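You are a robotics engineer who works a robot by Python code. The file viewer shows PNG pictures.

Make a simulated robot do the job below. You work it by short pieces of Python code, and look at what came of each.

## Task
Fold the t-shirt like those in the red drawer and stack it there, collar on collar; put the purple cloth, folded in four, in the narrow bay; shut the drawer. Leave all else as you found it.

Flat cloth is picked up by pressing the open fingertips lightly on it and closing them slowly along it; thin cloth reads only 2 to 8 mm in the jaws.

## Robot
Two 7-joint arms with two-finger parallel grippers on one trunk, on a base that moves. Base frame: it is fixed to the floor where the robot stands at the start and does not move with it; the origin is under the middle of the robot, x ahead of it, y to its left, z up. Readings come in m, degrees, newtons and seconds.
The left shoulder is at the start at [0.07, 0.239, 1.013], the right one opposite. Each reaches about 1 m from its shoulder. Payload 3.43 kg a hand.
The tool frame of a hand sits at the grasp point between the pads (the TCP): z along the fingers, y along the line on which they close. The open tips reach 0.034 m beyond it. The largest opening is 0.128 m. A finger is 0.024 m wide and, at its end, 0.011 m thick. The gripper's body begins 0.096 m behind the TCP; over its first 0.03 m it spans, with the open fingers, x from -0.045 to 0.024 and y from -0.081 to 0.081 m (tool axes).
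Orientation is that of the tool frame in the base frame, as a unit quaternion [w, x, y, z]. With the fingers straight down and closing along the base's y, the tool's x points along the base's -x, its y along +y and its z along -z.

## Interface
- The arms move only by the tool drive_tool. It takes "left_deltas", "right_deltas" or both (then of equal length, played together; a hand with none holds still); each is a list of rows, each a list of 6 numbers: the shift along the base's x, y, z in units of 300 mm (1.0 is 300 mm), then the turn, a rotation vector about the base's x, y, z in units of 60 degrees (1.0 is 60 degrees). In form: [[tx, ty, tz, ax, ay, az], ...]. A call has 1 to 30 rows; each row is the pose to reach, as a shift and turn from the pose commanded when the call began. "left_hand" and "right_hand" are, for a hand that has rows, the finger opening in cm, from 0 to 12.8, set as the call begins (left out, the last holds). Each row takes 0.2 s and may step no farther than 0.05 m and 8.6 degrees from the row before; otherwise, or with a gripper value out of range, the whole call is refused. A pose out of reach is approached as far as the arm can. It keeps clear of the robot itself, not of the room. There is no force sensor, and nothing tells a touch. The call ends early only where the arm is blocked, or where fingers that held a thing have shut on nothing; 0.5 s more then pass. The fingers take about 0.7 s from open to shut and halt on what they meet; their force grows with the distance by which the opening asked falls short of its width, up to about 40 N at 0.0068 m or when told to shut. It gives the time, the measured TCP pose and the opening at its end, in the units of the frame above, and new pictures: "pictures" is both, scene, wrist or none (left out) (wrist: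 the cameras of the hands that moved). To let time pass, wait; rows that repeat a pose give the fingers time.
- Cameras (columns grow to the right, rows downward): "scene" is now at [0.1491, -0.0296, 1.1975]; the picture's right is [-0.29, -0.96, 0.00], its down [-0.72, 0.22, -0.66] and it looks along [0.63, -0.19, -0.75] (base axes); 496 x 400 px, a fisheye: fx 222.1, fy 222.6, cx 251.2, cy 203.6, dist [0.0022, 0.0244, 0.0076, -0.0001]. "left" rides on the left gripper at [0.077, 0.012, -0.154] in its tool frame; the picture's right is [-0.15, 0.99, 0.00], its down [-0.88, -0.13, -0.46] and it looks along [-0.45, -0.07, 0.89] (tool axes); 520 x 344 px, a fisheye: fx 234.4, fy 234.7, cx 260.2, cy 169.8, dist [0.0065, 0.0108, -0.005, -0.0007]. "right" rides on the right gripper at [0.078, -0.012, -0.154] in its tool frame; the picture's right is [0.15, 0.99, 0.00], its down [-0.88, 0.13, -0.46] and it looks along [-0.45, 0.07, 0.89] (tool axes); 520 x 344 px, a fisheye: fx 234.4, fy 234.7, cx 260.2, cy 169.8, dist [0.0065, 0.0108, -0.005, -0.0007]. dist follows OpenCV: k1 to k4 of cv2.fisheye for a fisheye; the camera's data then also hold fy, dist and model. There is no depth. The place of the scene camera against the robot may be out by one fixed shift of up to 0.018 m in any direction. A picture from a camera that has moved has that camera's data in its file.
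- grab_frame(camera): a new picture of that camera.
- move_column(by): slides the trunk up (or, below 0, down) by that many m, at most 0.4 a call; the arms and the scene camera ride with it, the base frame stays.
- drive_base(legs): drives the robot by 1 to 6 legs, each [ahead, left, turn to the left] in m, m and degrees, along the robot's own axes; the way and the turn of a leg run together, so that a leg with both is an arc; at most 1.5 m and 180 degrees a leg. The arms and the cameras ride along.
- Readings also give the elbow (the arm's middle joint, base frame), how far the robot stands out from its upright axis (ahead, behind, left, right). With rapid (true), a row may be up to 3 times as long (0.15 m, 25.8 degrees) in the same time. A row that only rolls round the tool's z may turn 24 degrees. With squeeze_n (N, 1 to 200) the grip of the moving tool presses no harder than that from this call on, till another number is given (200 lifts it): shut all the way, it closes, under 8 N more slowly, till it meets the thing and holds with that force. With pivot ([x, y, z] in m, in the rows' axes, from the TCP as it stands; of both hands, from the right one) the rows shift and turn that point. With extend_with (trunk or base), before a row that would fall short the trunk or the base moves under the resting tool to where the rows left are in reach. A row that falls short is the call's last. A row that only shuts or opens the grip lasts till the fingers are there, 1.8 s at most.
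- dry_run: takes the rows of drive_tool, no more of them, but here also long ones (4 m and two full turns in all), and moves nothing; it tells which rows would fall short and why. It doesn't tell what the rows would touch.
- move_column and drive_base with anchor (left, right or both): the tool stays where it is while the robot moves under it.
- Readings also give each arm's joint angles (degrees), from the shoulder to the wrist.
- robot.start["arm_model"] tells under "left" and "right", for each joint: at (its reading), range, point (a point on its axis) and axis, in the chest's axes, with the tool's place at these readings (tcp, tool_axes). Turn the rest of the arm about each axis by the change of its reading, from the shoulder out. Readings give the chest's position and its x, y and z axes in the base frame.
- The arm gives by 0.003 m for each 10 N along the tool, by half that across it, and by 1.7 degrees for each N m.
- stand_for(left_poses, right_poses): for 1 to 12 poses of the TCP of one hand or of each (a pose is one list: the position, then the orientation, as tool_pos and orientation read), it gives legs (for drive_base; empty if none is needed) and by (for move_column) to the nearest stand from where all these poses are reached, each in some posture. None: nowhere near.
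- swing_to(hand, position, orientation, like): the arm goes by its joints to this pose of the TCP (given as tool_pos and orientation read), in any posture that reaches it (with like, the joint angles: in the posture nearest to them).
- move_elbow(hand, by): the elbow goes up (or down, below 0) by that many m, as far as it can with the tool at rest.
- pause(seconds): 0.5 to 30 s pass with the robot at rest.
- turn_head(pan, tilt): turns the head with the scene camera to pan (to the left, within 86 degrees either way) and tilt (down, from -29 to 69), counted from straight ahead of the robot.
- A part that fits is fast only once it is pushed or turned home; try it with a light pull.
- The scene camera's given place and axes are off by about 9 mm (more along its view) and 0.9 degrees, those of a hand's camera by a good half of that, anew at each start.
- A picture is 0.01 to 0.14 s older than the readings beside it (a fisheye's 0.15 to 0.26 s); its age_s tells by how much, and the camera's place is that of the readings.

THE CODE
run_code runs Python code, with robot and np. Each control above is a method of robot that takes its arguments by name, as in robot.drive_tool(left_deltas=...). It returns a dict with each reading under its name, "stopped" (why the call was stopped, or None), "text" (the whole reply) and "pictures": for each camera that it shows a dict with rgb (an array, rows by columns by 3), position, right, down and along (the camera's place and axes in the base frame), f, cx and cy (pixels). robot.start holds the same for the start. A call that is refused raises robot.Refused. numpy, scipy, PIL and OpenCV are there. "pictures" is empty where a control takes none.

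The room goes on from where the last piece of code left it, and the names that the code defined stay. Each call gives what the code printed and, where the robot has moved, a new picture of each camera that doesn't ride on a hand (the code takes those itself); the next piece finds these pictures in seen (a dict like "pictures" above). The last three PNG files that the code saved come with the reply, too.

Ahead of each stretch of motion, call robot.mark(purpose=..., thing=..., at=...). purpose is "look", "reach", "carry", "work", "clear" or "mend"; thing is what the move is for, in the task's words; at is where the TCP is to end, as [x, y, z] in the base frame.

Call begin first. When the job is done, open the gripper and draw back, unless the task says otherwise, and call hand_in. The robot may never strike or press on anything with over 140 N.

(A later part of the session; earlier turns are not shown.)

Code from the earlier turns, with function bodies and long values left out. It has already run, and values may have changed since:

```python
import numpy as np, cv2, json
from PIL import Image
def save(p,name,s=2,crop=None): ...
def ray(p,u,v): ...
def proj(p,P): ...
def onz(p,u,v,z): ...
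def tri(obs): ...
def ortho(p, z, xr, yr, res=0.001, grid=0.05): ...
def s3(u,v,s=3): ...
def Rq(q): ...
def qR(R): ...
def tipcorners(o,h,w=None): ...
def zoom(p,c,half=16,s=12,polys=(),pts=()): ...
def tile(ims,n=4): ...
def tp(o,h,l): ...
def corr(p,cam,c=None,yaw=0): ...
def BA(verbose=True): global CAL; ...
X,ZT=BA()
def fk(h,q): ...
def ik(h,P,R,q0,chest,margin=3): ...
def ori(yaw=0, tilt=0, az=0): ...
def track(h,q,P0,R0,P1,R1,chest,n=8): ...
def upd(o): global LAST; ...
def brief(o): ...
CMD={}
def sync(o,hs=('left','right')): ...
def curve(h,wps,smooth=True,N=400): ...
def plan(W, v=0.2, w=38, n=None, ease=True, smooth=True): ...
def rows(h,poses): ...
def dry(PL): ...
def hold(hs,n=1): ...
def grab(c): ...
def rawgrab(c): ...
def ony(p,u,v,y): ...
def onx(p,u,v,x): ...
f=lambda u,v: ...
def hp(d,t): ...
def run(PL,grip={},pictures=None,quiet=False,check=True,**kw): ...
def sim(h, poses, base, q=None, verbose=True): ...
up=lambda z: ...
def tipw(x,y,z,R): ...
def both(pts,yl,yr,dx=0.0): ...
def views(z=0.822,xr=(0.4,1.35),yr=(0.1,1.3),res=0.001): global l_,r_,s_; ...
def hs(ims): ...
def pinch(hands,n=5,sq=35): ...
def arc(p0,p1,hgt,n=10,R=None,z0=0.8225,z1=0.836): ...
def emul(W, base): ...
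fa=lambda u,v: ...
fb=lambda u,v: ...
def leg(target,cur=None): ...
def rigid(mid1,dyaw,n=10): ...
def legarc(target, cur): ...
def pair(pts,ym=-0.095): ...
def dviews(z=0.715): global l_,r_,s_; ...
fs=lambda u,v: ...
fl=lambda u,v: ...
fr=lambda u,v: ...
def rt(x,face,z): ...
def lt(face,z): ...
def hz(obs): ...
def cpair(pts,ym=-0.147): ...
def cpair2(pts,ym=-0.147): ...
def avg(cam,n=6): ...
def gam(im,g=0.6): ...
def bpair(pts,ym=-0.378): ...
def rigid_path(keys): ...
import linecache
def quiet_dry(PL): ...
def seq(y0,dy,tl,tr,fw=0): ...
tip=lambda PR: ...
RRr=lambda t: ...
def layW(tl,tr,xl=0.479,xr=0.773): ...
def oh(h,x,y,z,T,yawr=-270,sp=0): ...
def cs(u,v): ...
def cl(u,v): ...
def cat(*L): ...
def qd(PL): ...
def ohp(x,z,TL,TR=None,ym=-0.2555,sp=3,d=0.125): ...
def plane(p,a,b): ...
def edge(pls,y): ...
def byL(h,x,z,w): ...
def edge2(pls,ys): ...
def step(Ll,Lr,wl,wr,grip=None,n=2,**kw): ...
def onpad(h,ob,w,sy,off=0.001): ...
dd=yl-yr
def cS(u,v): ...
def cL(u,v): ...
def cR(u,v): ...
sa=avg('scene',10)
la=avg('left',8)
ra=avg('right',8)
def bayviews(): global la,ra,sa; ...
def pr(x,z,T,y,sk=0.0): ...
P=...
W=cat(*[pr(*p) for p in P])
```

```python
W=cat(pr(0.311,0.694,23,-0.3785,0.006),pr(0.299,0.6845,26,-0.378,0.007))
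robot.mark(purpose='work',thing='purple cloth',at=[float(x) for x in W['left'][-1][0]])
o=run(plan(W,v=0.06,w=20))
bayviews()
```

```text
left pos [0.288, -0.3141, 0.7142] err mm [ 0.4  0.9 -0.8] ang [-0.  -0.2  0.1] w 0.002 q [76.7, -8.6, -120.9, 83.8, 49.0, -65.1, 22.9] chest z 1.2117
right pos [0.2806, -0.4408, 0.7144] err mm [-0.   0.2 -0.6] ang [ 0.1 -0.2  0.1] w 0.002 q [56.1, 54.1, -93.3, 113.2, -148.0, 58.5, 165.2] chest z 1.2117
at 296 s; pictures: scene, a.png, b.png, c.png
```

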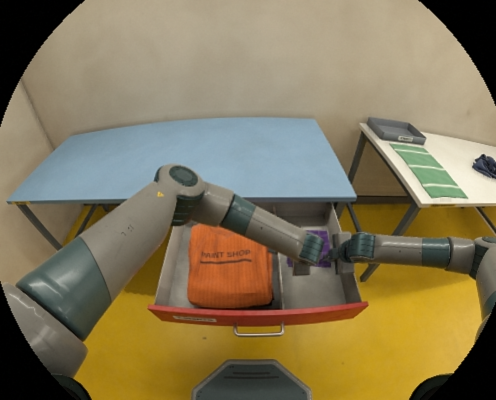

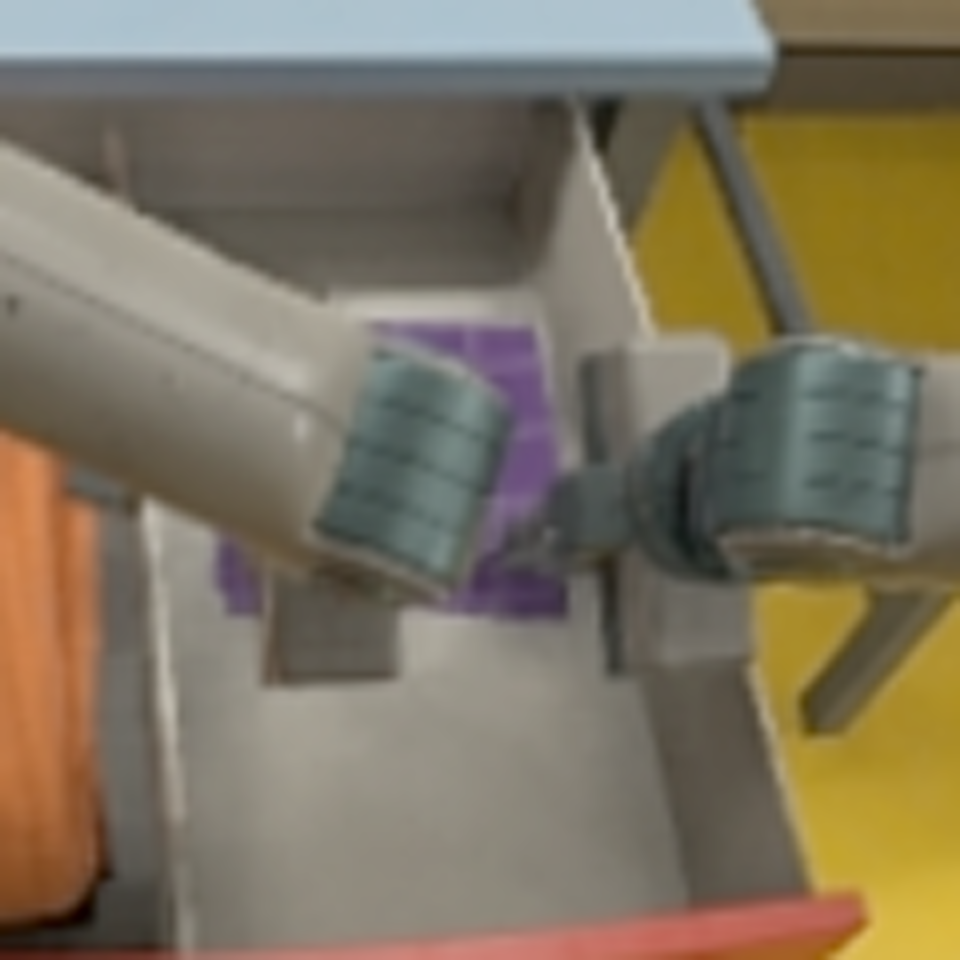

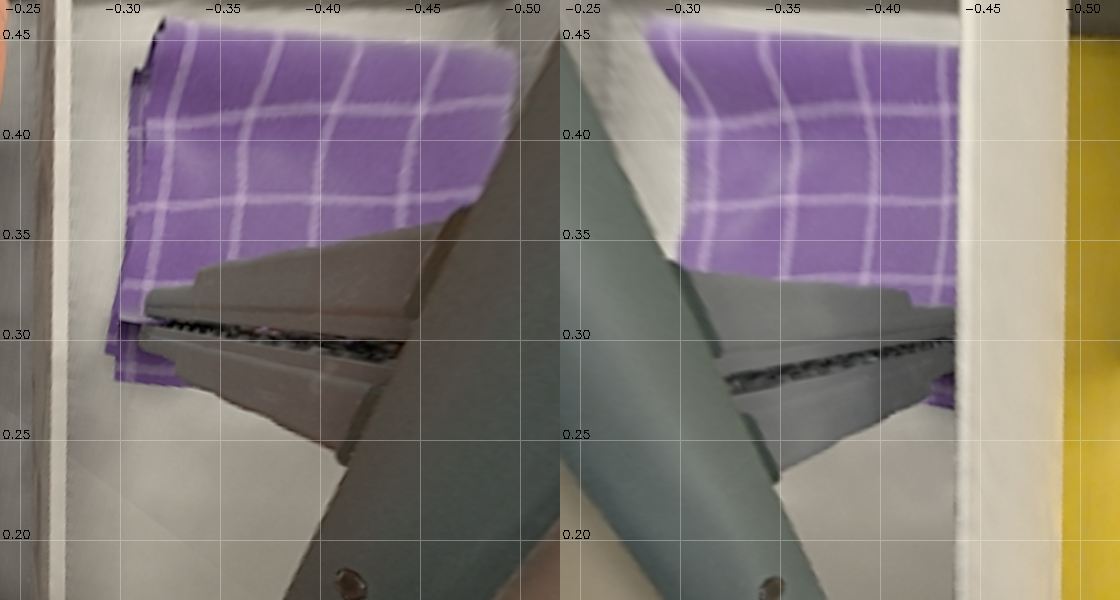

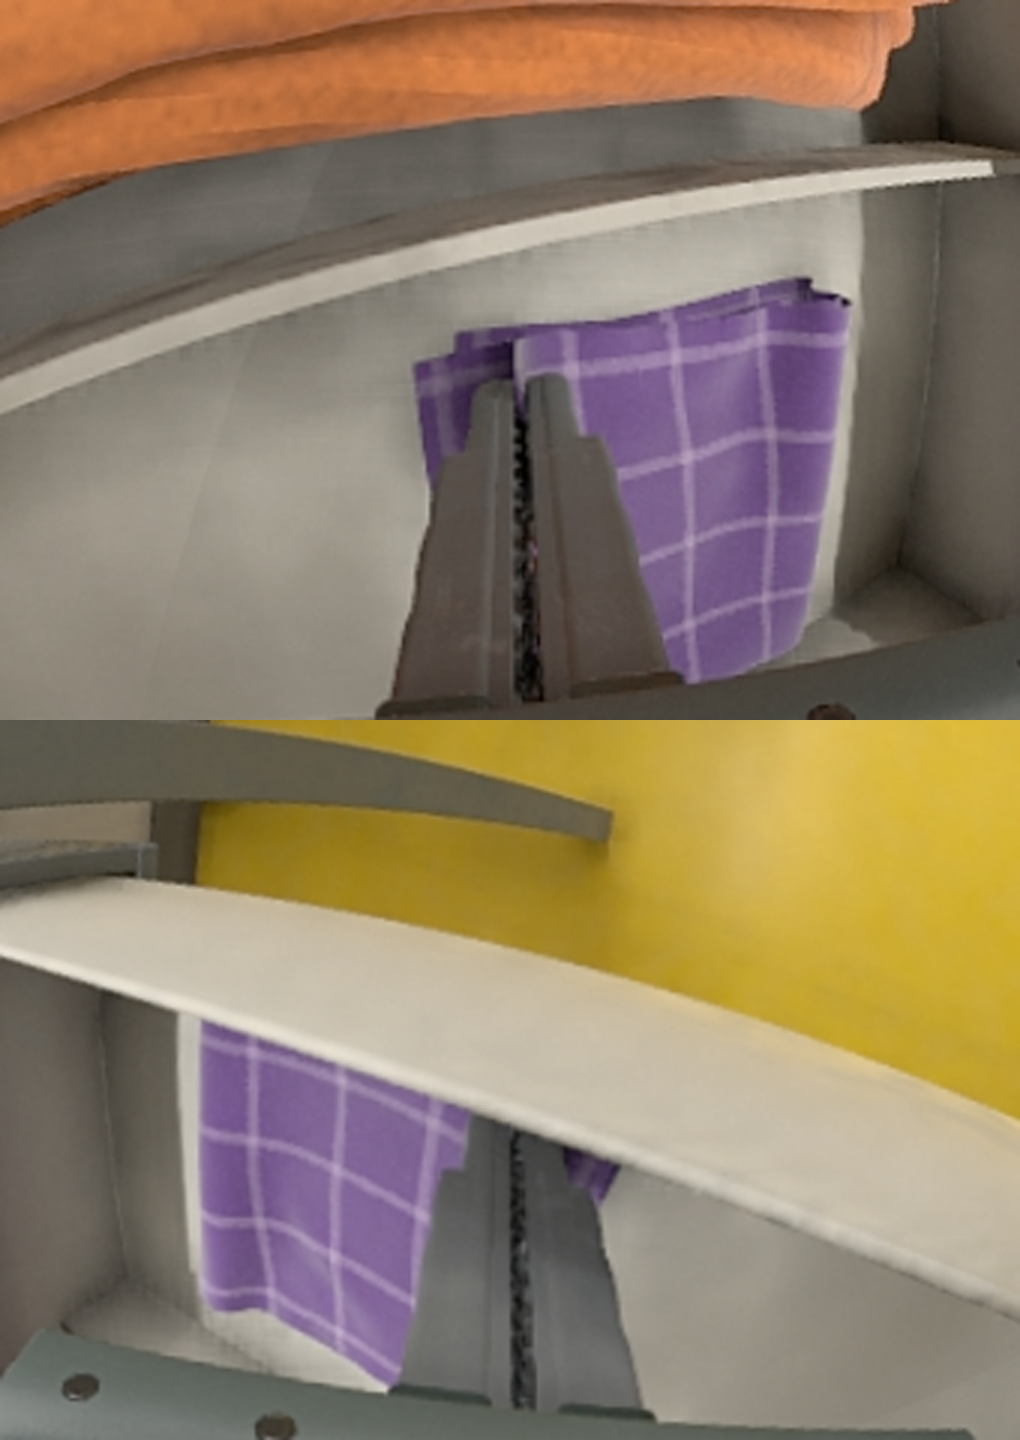

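```python
W={'left':[(CMD['left'][0]+[-0.024,0,0.02],CMD['left'][1]),oh('left',0.245,-0.31,0.785,20,-270,2),oh('left',0.19,-0.275,0.86,18,-270,0)],
   'right':[(CMD['right'][0]+[-0.024,0,0.02],CMD['right'][1]),oh('right',0.25,-0.44,0.79,18,-270,3),tipw(0.235,-0.47,0.90,ori(-255,10,0))]}
PL=plan(W,v=0.15)
PL={h:[CMD[h]]*2+PL[h] for h in PL}
robot.mark(purpose='clear',thing='purple cloth',at=[float(x) for x in W['left'][-1][0]])
o=run(PL,grip={'left':2.4,'right':2.4})
bayviews()
```

```text
left pos [0.1803, -0.2744, 0.892] err mm [ 0.8  0.6 -0.3] ang [-0.2 -0.2  0.2] w 0.0241 q [93.0, -3.3, -108.2, 113.1, 68.9, -80.8, 31.5] chest z 1.2122
right pos [0.2297, -0.4702, 0.9328] err mm [ 0.6 -0.2 -0.7] ang [ 0.2  0.  -0.1] w 0.0241 q [73.6, 61.8, -77.5, 127.4, -106.5, 88.5, 138.8] chest z 1.2122
at 299 s; pictures: scene, a.png, b.png, c.png
```

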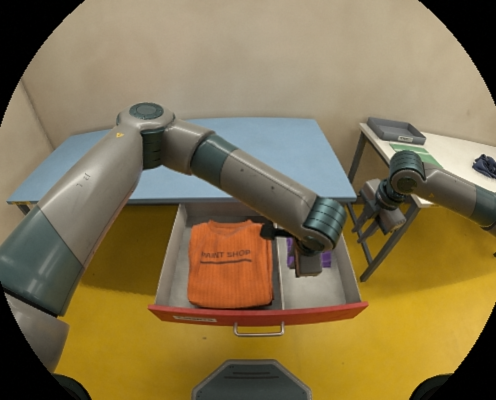

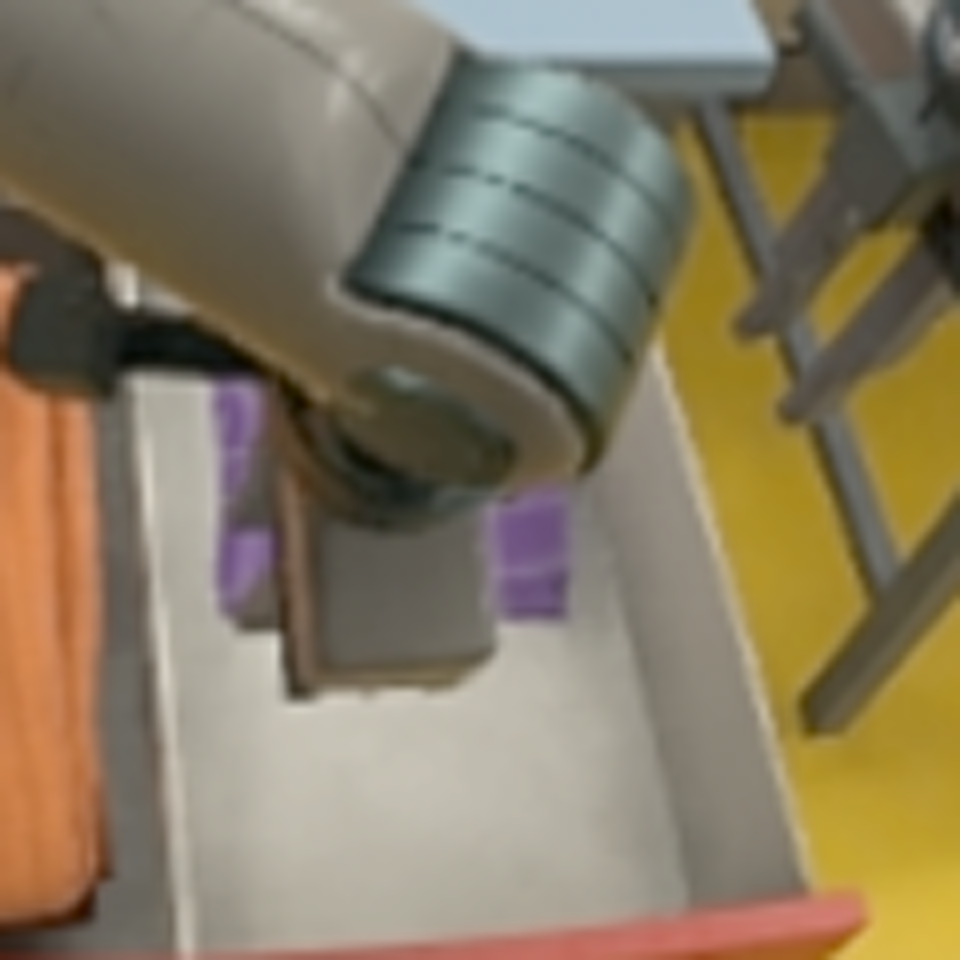

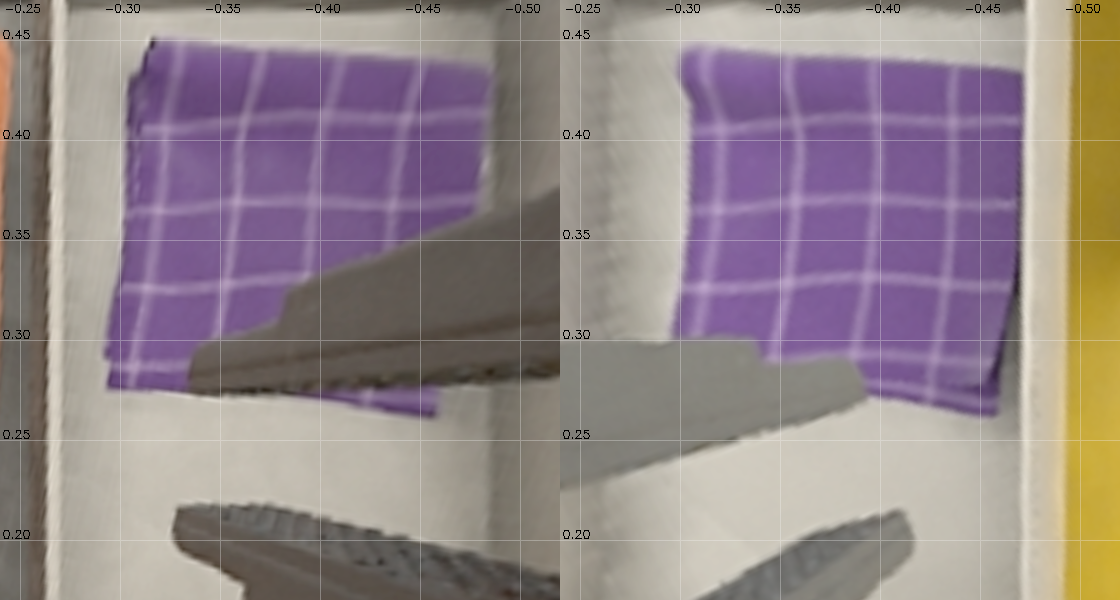

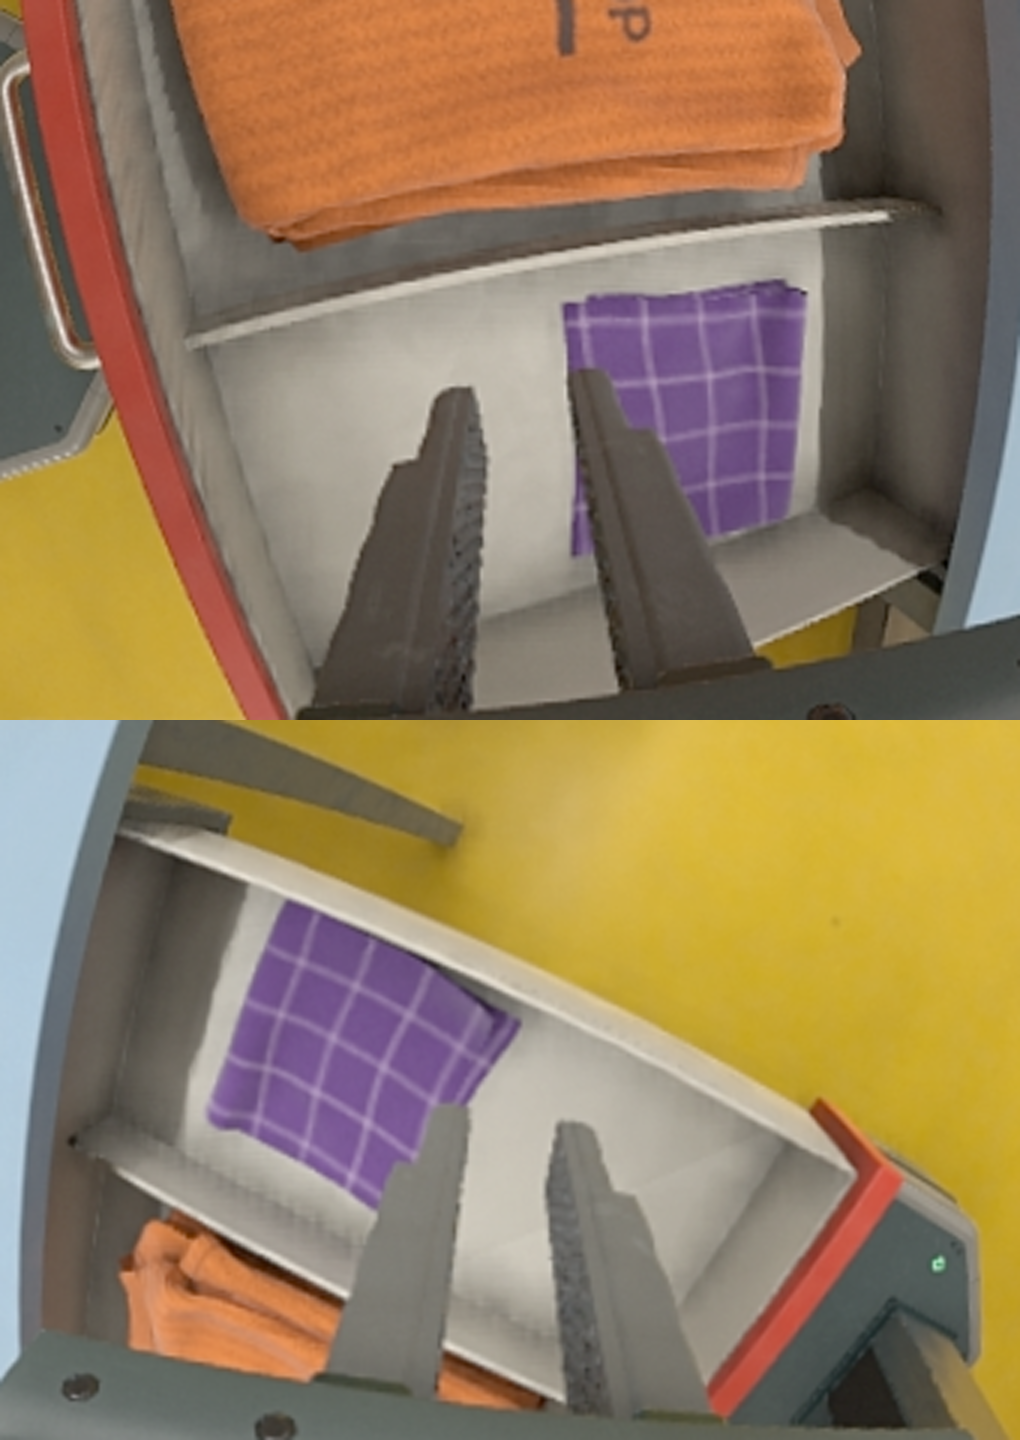

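```python
save(sa,'a.png',5,(135,285,385,350)); save(la,'b.png',4,(60,0,230,300)); save(ra,'c.png',5,(300,110,440,280))
def push(x,z,T=30): return tipw(x,-0.183-0.010*(x-0.05),z,ori(-90.6,T,-0.6))
Wp={'left':[tipw(0.085,-0.225,0.835,ori(-90,22,0)),tipw(0.025,-0.192,0.795,ori(-90.6,27,0)),push(0.038,0.748)]}
print(qd(plan({'left':Wp['left']+[push(0.25,0.748),push(0.487,0.748)]},v=0.2,n=30)))
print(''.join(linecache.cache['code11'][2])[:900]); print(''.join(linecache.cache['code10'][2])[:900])
```

```text
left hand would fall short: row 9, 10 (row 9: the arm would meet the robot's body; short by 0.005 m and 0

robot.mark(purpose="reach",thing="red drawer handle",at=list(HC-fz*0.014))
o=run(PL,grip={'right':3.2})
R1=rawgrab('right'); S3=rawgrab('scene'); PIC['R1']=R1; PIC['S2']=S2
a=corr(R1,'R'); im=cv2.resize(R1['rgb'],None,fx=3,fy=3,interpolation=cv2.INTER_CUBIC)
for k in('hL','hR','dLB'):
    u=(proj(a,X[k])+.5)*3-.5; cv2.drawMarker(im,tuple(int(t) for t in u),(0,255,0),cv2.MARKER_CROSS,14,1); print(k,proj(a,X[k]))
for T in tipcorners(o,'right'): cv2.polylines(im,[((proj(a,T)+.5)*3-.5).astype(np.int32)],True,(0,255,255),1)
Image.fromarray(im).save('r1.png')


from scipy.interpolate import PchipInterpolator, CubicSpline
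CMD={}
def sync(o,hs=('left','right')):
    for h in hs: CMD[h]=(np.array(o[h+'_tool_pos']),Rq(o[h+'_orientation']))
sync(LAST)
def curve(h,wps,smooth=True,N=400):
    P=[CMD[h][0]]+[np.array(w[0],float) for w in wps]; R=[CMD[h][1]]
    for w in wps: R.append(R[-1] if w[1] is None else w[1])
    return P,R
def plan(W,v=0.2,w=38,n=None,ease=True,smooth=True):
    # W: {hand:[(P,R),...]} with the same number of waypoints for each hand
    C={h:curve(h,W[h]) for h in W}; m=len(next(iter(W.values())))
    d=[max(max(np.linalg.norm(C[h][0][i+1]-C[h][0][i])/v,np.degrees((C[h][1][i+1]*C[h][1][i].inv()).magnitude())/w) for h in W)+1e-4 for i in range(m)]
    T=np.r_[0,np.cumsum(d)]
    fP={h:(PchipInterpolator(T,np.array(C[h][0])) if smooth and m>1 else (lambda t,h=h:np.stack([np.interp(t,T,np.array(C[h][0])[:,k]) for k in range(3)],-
at 299 s; pictures: scene, a.png, b.png, c.png
```

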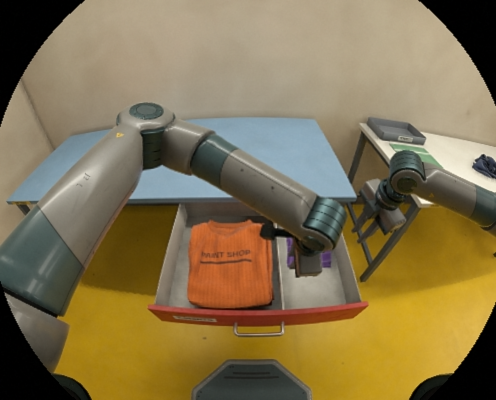

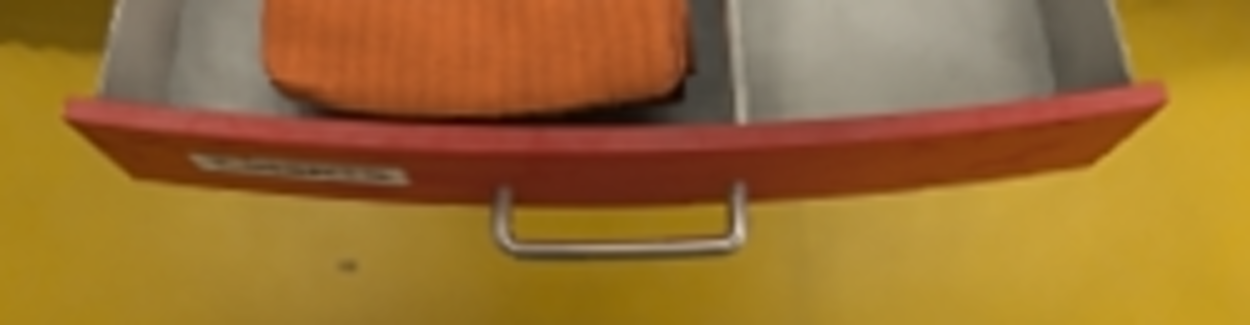

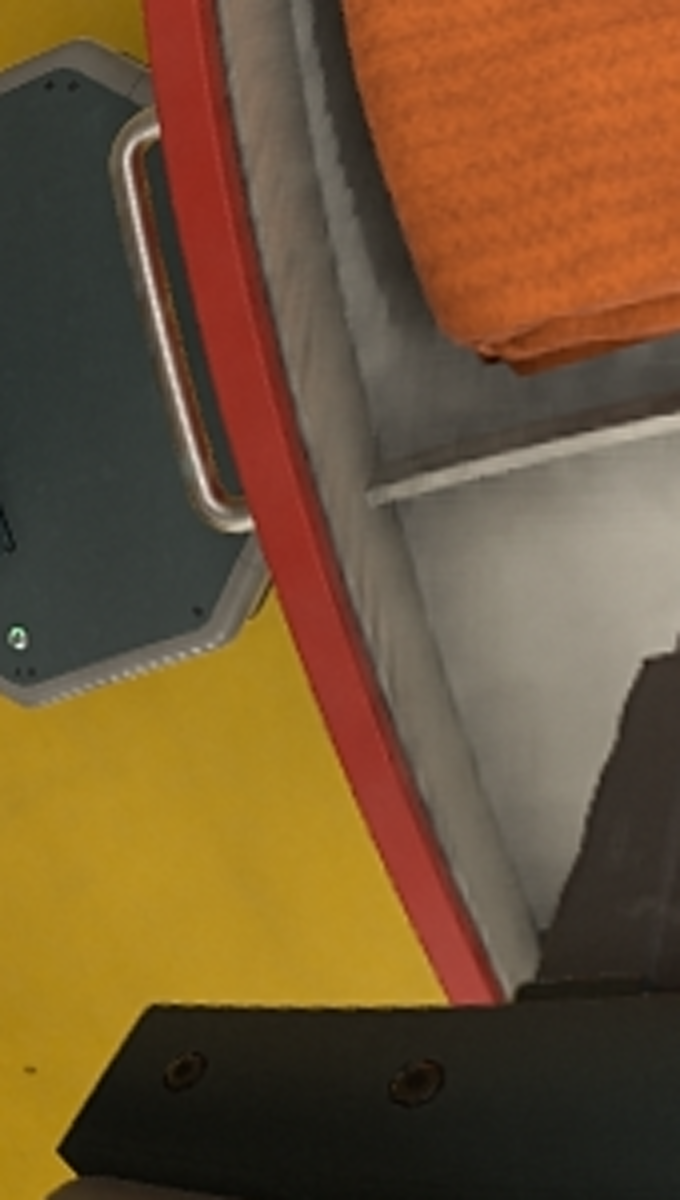

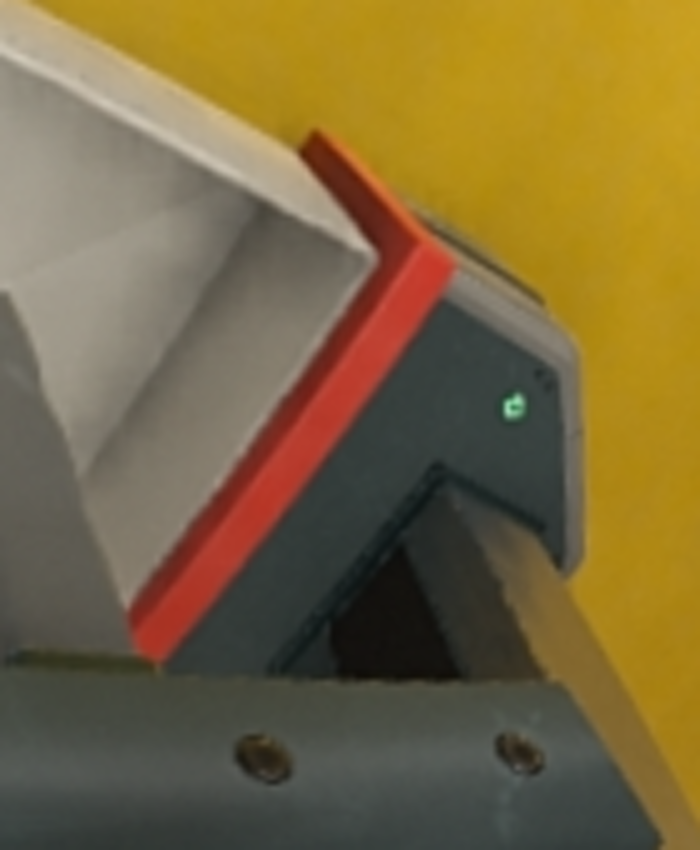

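```python
def c1(u,v): a=s3(u,v,5); return (sa,a[0]+135,a[1]+285)
def c2(u,v): a=s3(u,v,4); return (la,a[0]+60,a[1]+0)
def c3(u,v): a=s3(u,v,5); return (ra,a[0]+300,a[1]+110)
print('corner',tri([c1(1167,100),c3(457,268)]))
print('front top edge',onz(*c2(183,250),0.785),onz(*c1(620,151),0.785))
print('handle',tri([c1(738,243),c2(215,512)]),tri([c1(507,245),c2(128,140)]))
for T0 in(15,20,24):
    Wp={'left':[tipw(0.09,-0.225,0.835,ori(-90,T0,0)),tipw(0.032,-0.192,0.80,ori(-90.6,T0,0)),push(0.038,0.748,T0)]}
    print(T0,qd(plan({'left':Wp['left']+[push(0.25,0.748,28),push(0.487,0.748,38)]},v=0.2,n=30)))
```

```text
corner (array([ 0.0607, -0.5002,  0.7872]), [0.0004, 0.0004])
front top edge [ 0.06477733 -0.16782365  0.785     ] [ 0.06338715 -0.17991891  0.785     ]
handle (array([ 0.025 , -0.2485,  0.7051]), [0.0018, 0.0018]) (array([ 0.0278, -0.1137,  0.7062]), [0.0009, 0.0009])
15 ok
20 ok
24 ok
at 299 s; pictures: scene
```

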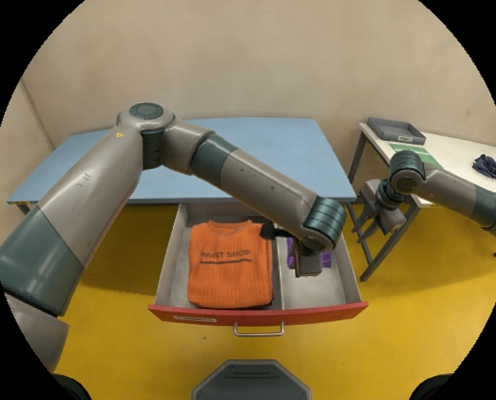

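```python
T0=22
Wp={'left':[tipw(0.09,-0.225,0.835,ori(-90,T0,0)),tipw(0.034,-0.192,0.80,ori(-90.6,T0,0)),push(0.043,0.748,T0)]}
robot.mark(purpose='reach',thing='red drawer',at=[float(x) for x in Wp['left'][-1][0]])
o=run(plan(Wp,v=0.17),grip={'left':0})
xs=0.043+np.cumsum([0.008,0.012,0.018,0.024]+[0.028]*11+[0.022,0.016,0.010,0.005])
print(xs[-1])
PL={'left':[push(x,0.748,T0+(38-T0)*(x-0.043)/0.44) for x in xs]}
robot.mark(purpose='work',thing='red drawer',at=[float(x) for x in push(0.486,0.748,38)[0]])
o=run(PL)
sa=avg('scene',6); la=avg('left',5); ra=avg('right',5)
save(gam(sa['rgb'],0.8),'a.png',5,(150,150,390,270)); save(gam(la['rgb'],0.7),'b.png',2); save(ra,'c.png',2)
```

```text
left pos [0.0315, -0.1821, 0.7798] err mm [1.2 0.7 0.3] ang [ 0.2 -0.1  0.1] w 0.0 q [79.9, -8.5, -127.9, 133.5, 45.9, -92.1, 62.7] chest z 1.2121
0.46600000000000014
left pos [0.4459, -0.1867, 0.7738] err mm [ 0.5  0.2 -1.2] ang [ 0.1  0.6 -0.2] w 0.0 q [84.4, 4.0, -123.4, 81.3, 44.4, -57.2, 14.9] chest z 1.215
at 305 s; pictures: scene, a.png, b.png, c.png
```

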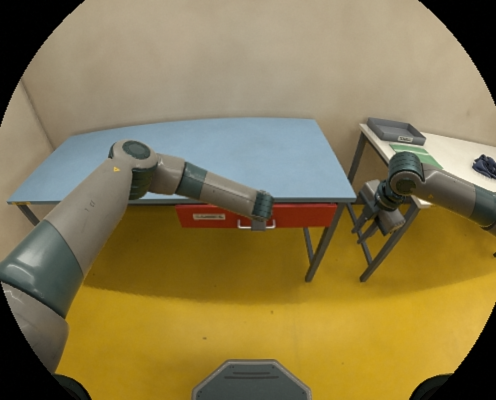

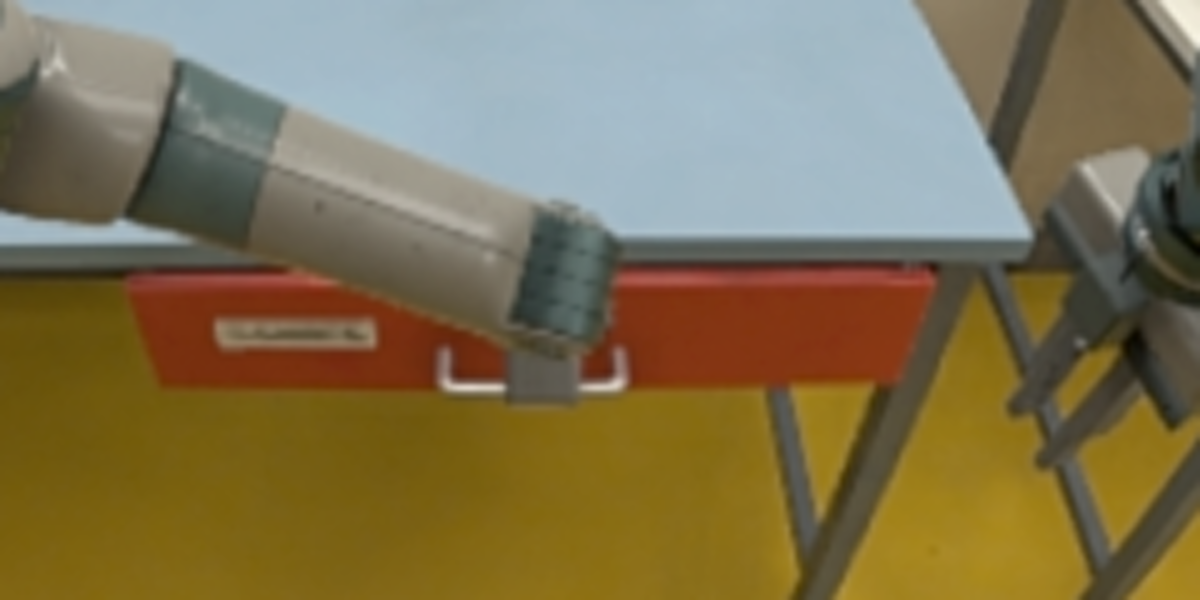

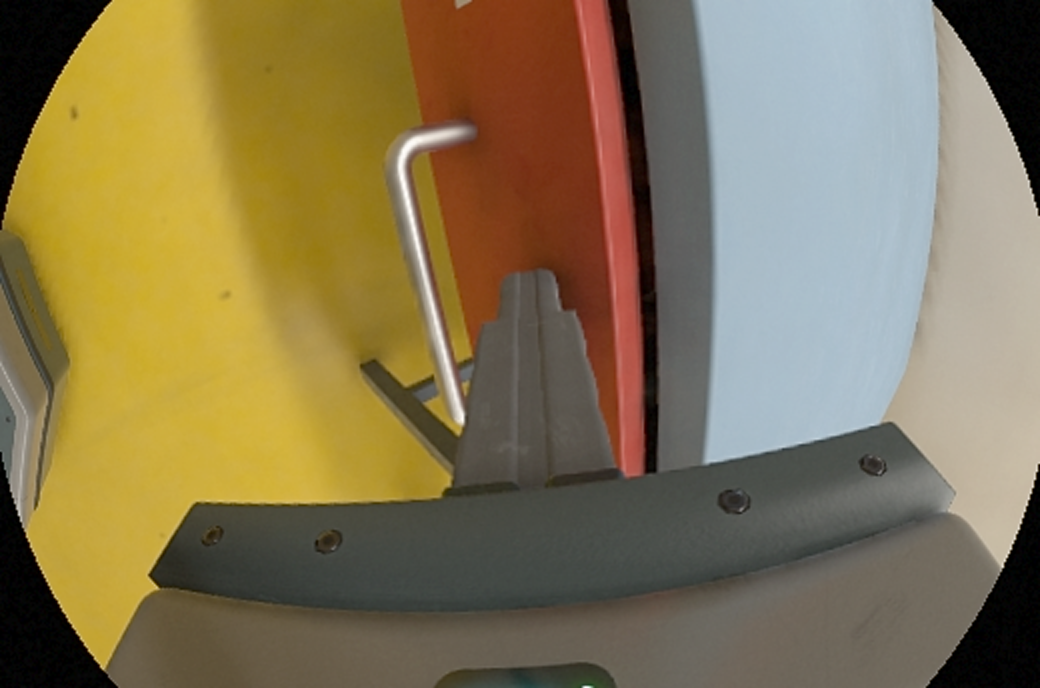

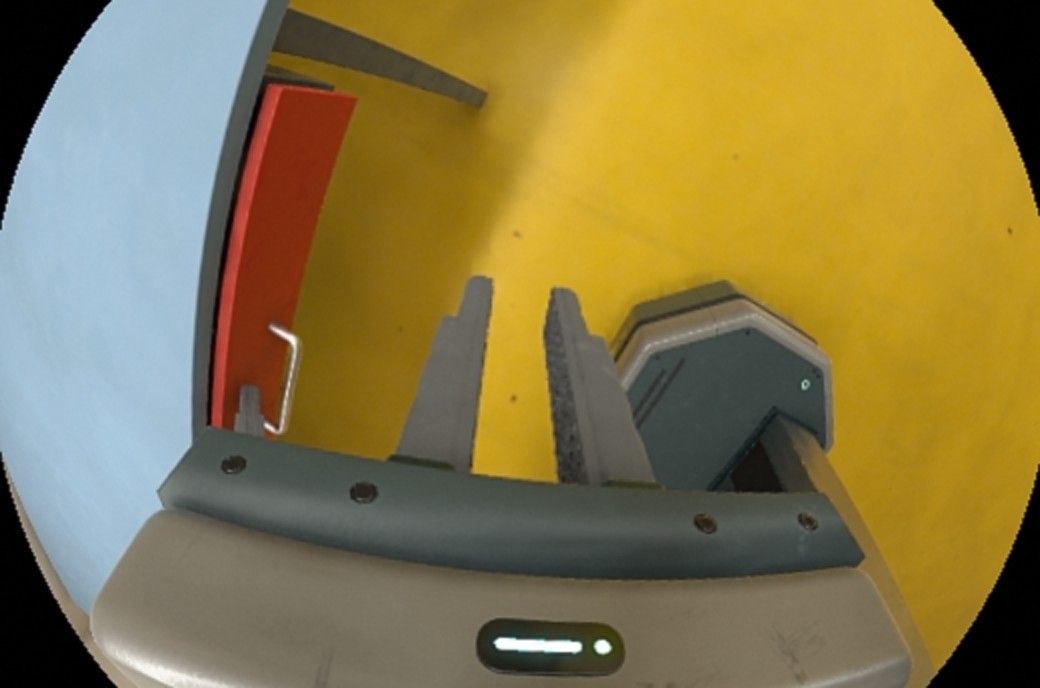

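```python
o=run({'left':[push(x,0.748,38) for x in (0.474,0.481,0.486,0.4895)]},check=False)
la=avg('left',5); ra=avg('right',5); sa=avg('scene',6)
save(gam(sa['rgb'],0.8),'a.png',5,(150,150,390,270)); save(gam(la['rgb'],0.7),'b.png',2); save(gam(ra['rgb'],0.8),'c.png',4,(70,0,260,230))
```

```text
left pos [0.4643, -0.1857, 0.7747] err mm [-4.3  1.5 -0.1] ang [ 0.   0.5 -0.2] w 0.0 q [83.7, 3.5, -123.0, 77.3, 45.0, -55.3, 12.4] chest z 1.2151
at 307 s; pictures: scene, a.png, b.png, c.png
```

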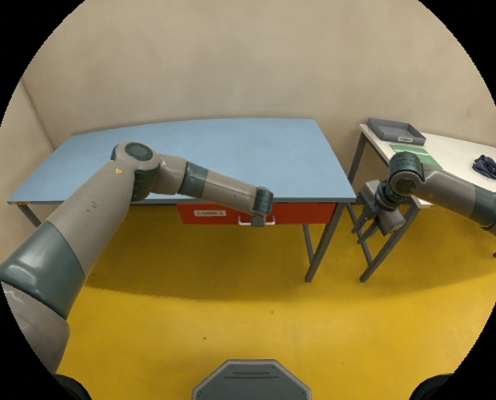

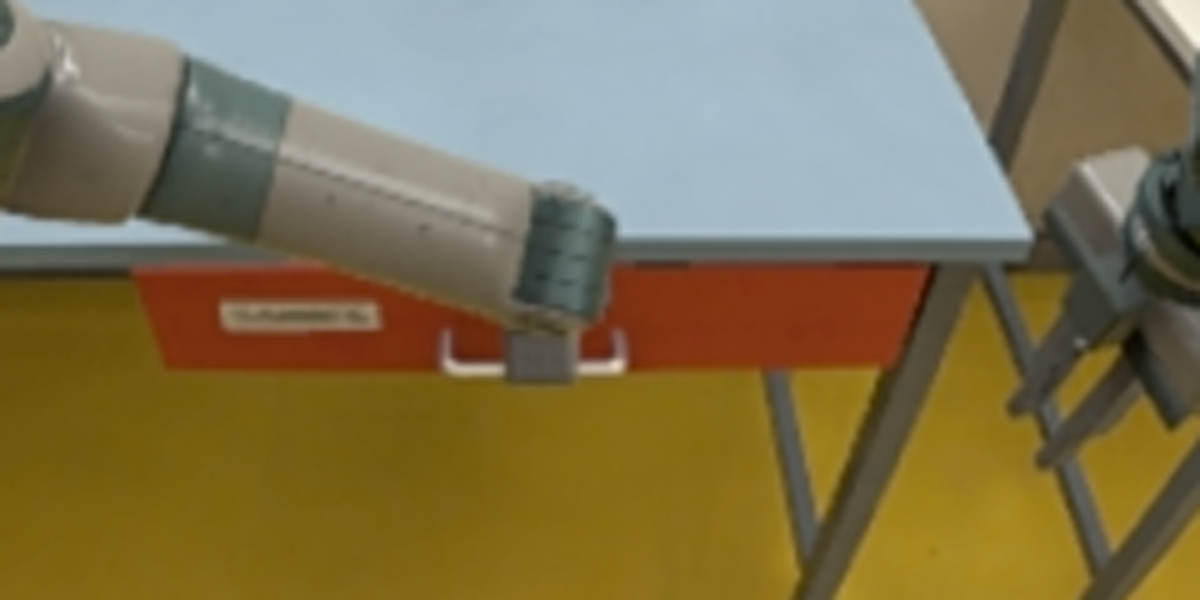

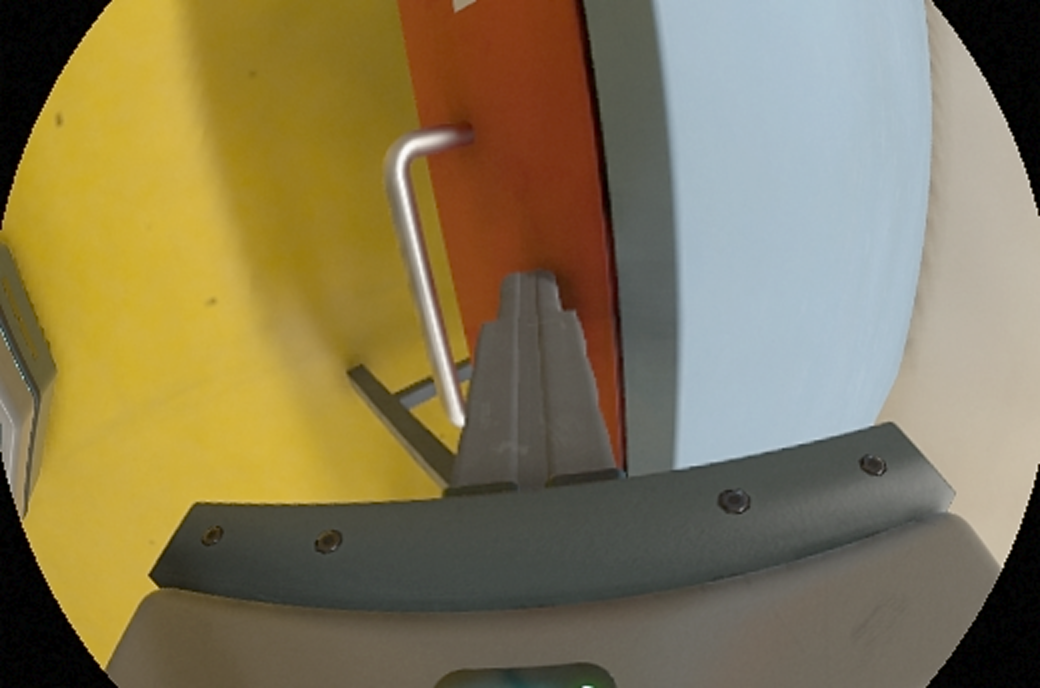

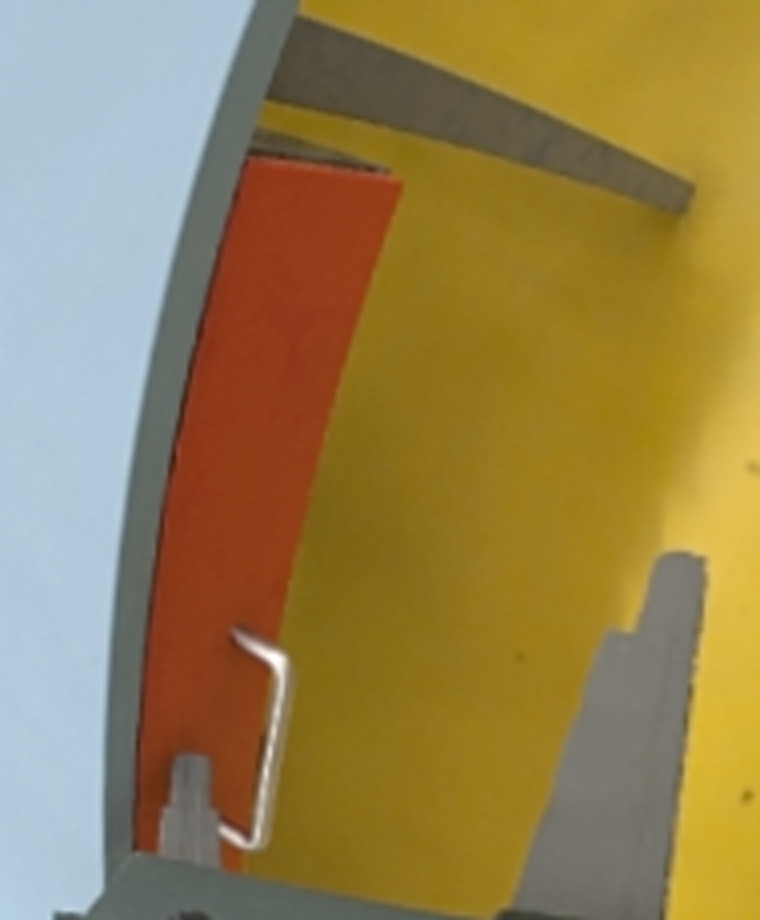

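```python
robot.mark(purpose='clear',thing='red drawer',at=[0.22,0.05,0.93])
o=run(plan({'left':[push(0.462,0.765,38),push(0.43,0.80,35)]},v=0.15,n=3),check=False,quiet=True)
o=run(plan({'left':[tipw(0.35,-0.11,0.86,ori(-90,24,0)),tipw(0.24,0.06,0.90,ori(-90,12,0))]},v=0.2),grip={'left':6.0})
sa=avg('scene',8); la=avg('left',5); ra=avg('right',5)
save(sa,'a.png',3)
Image.fromarray(np.vstack([cv2.resize(gam(p['rgb'],0.85),None,fx=2,fy=2,interpolation=cv2.INTER_CUBIC) for p in(la,ra)])).save('b.png')
p0=robot.start['pictures']['scene']; save(p0,'c.png',2)
for k in('hL','hR','dLB'): print(k,np.round(X[k],4),proj(sa,X[k]).round(1)*3+1)
```

```text
left pos [0.2338, 0.0611, 0.9329] err mm [ 0.9  1.1 -0.4] ang [-0.1 -0.1 -0. ] w 0.06 q [109.9, 44.0, -124.5, 130.5, 74.3, -64.5, -0.9] chest z 1.2125
hL [ 0.457  -0.1157  0.7085] [717.7 668.8]
hR [ 0.4558 -0.258   0.708 ] [825.1 668.2]
dLB [0.4997 0.1356 0.6537] [550.3 671.5]
at 310 s; pictures: scene, a.png, b.png, c.png
```

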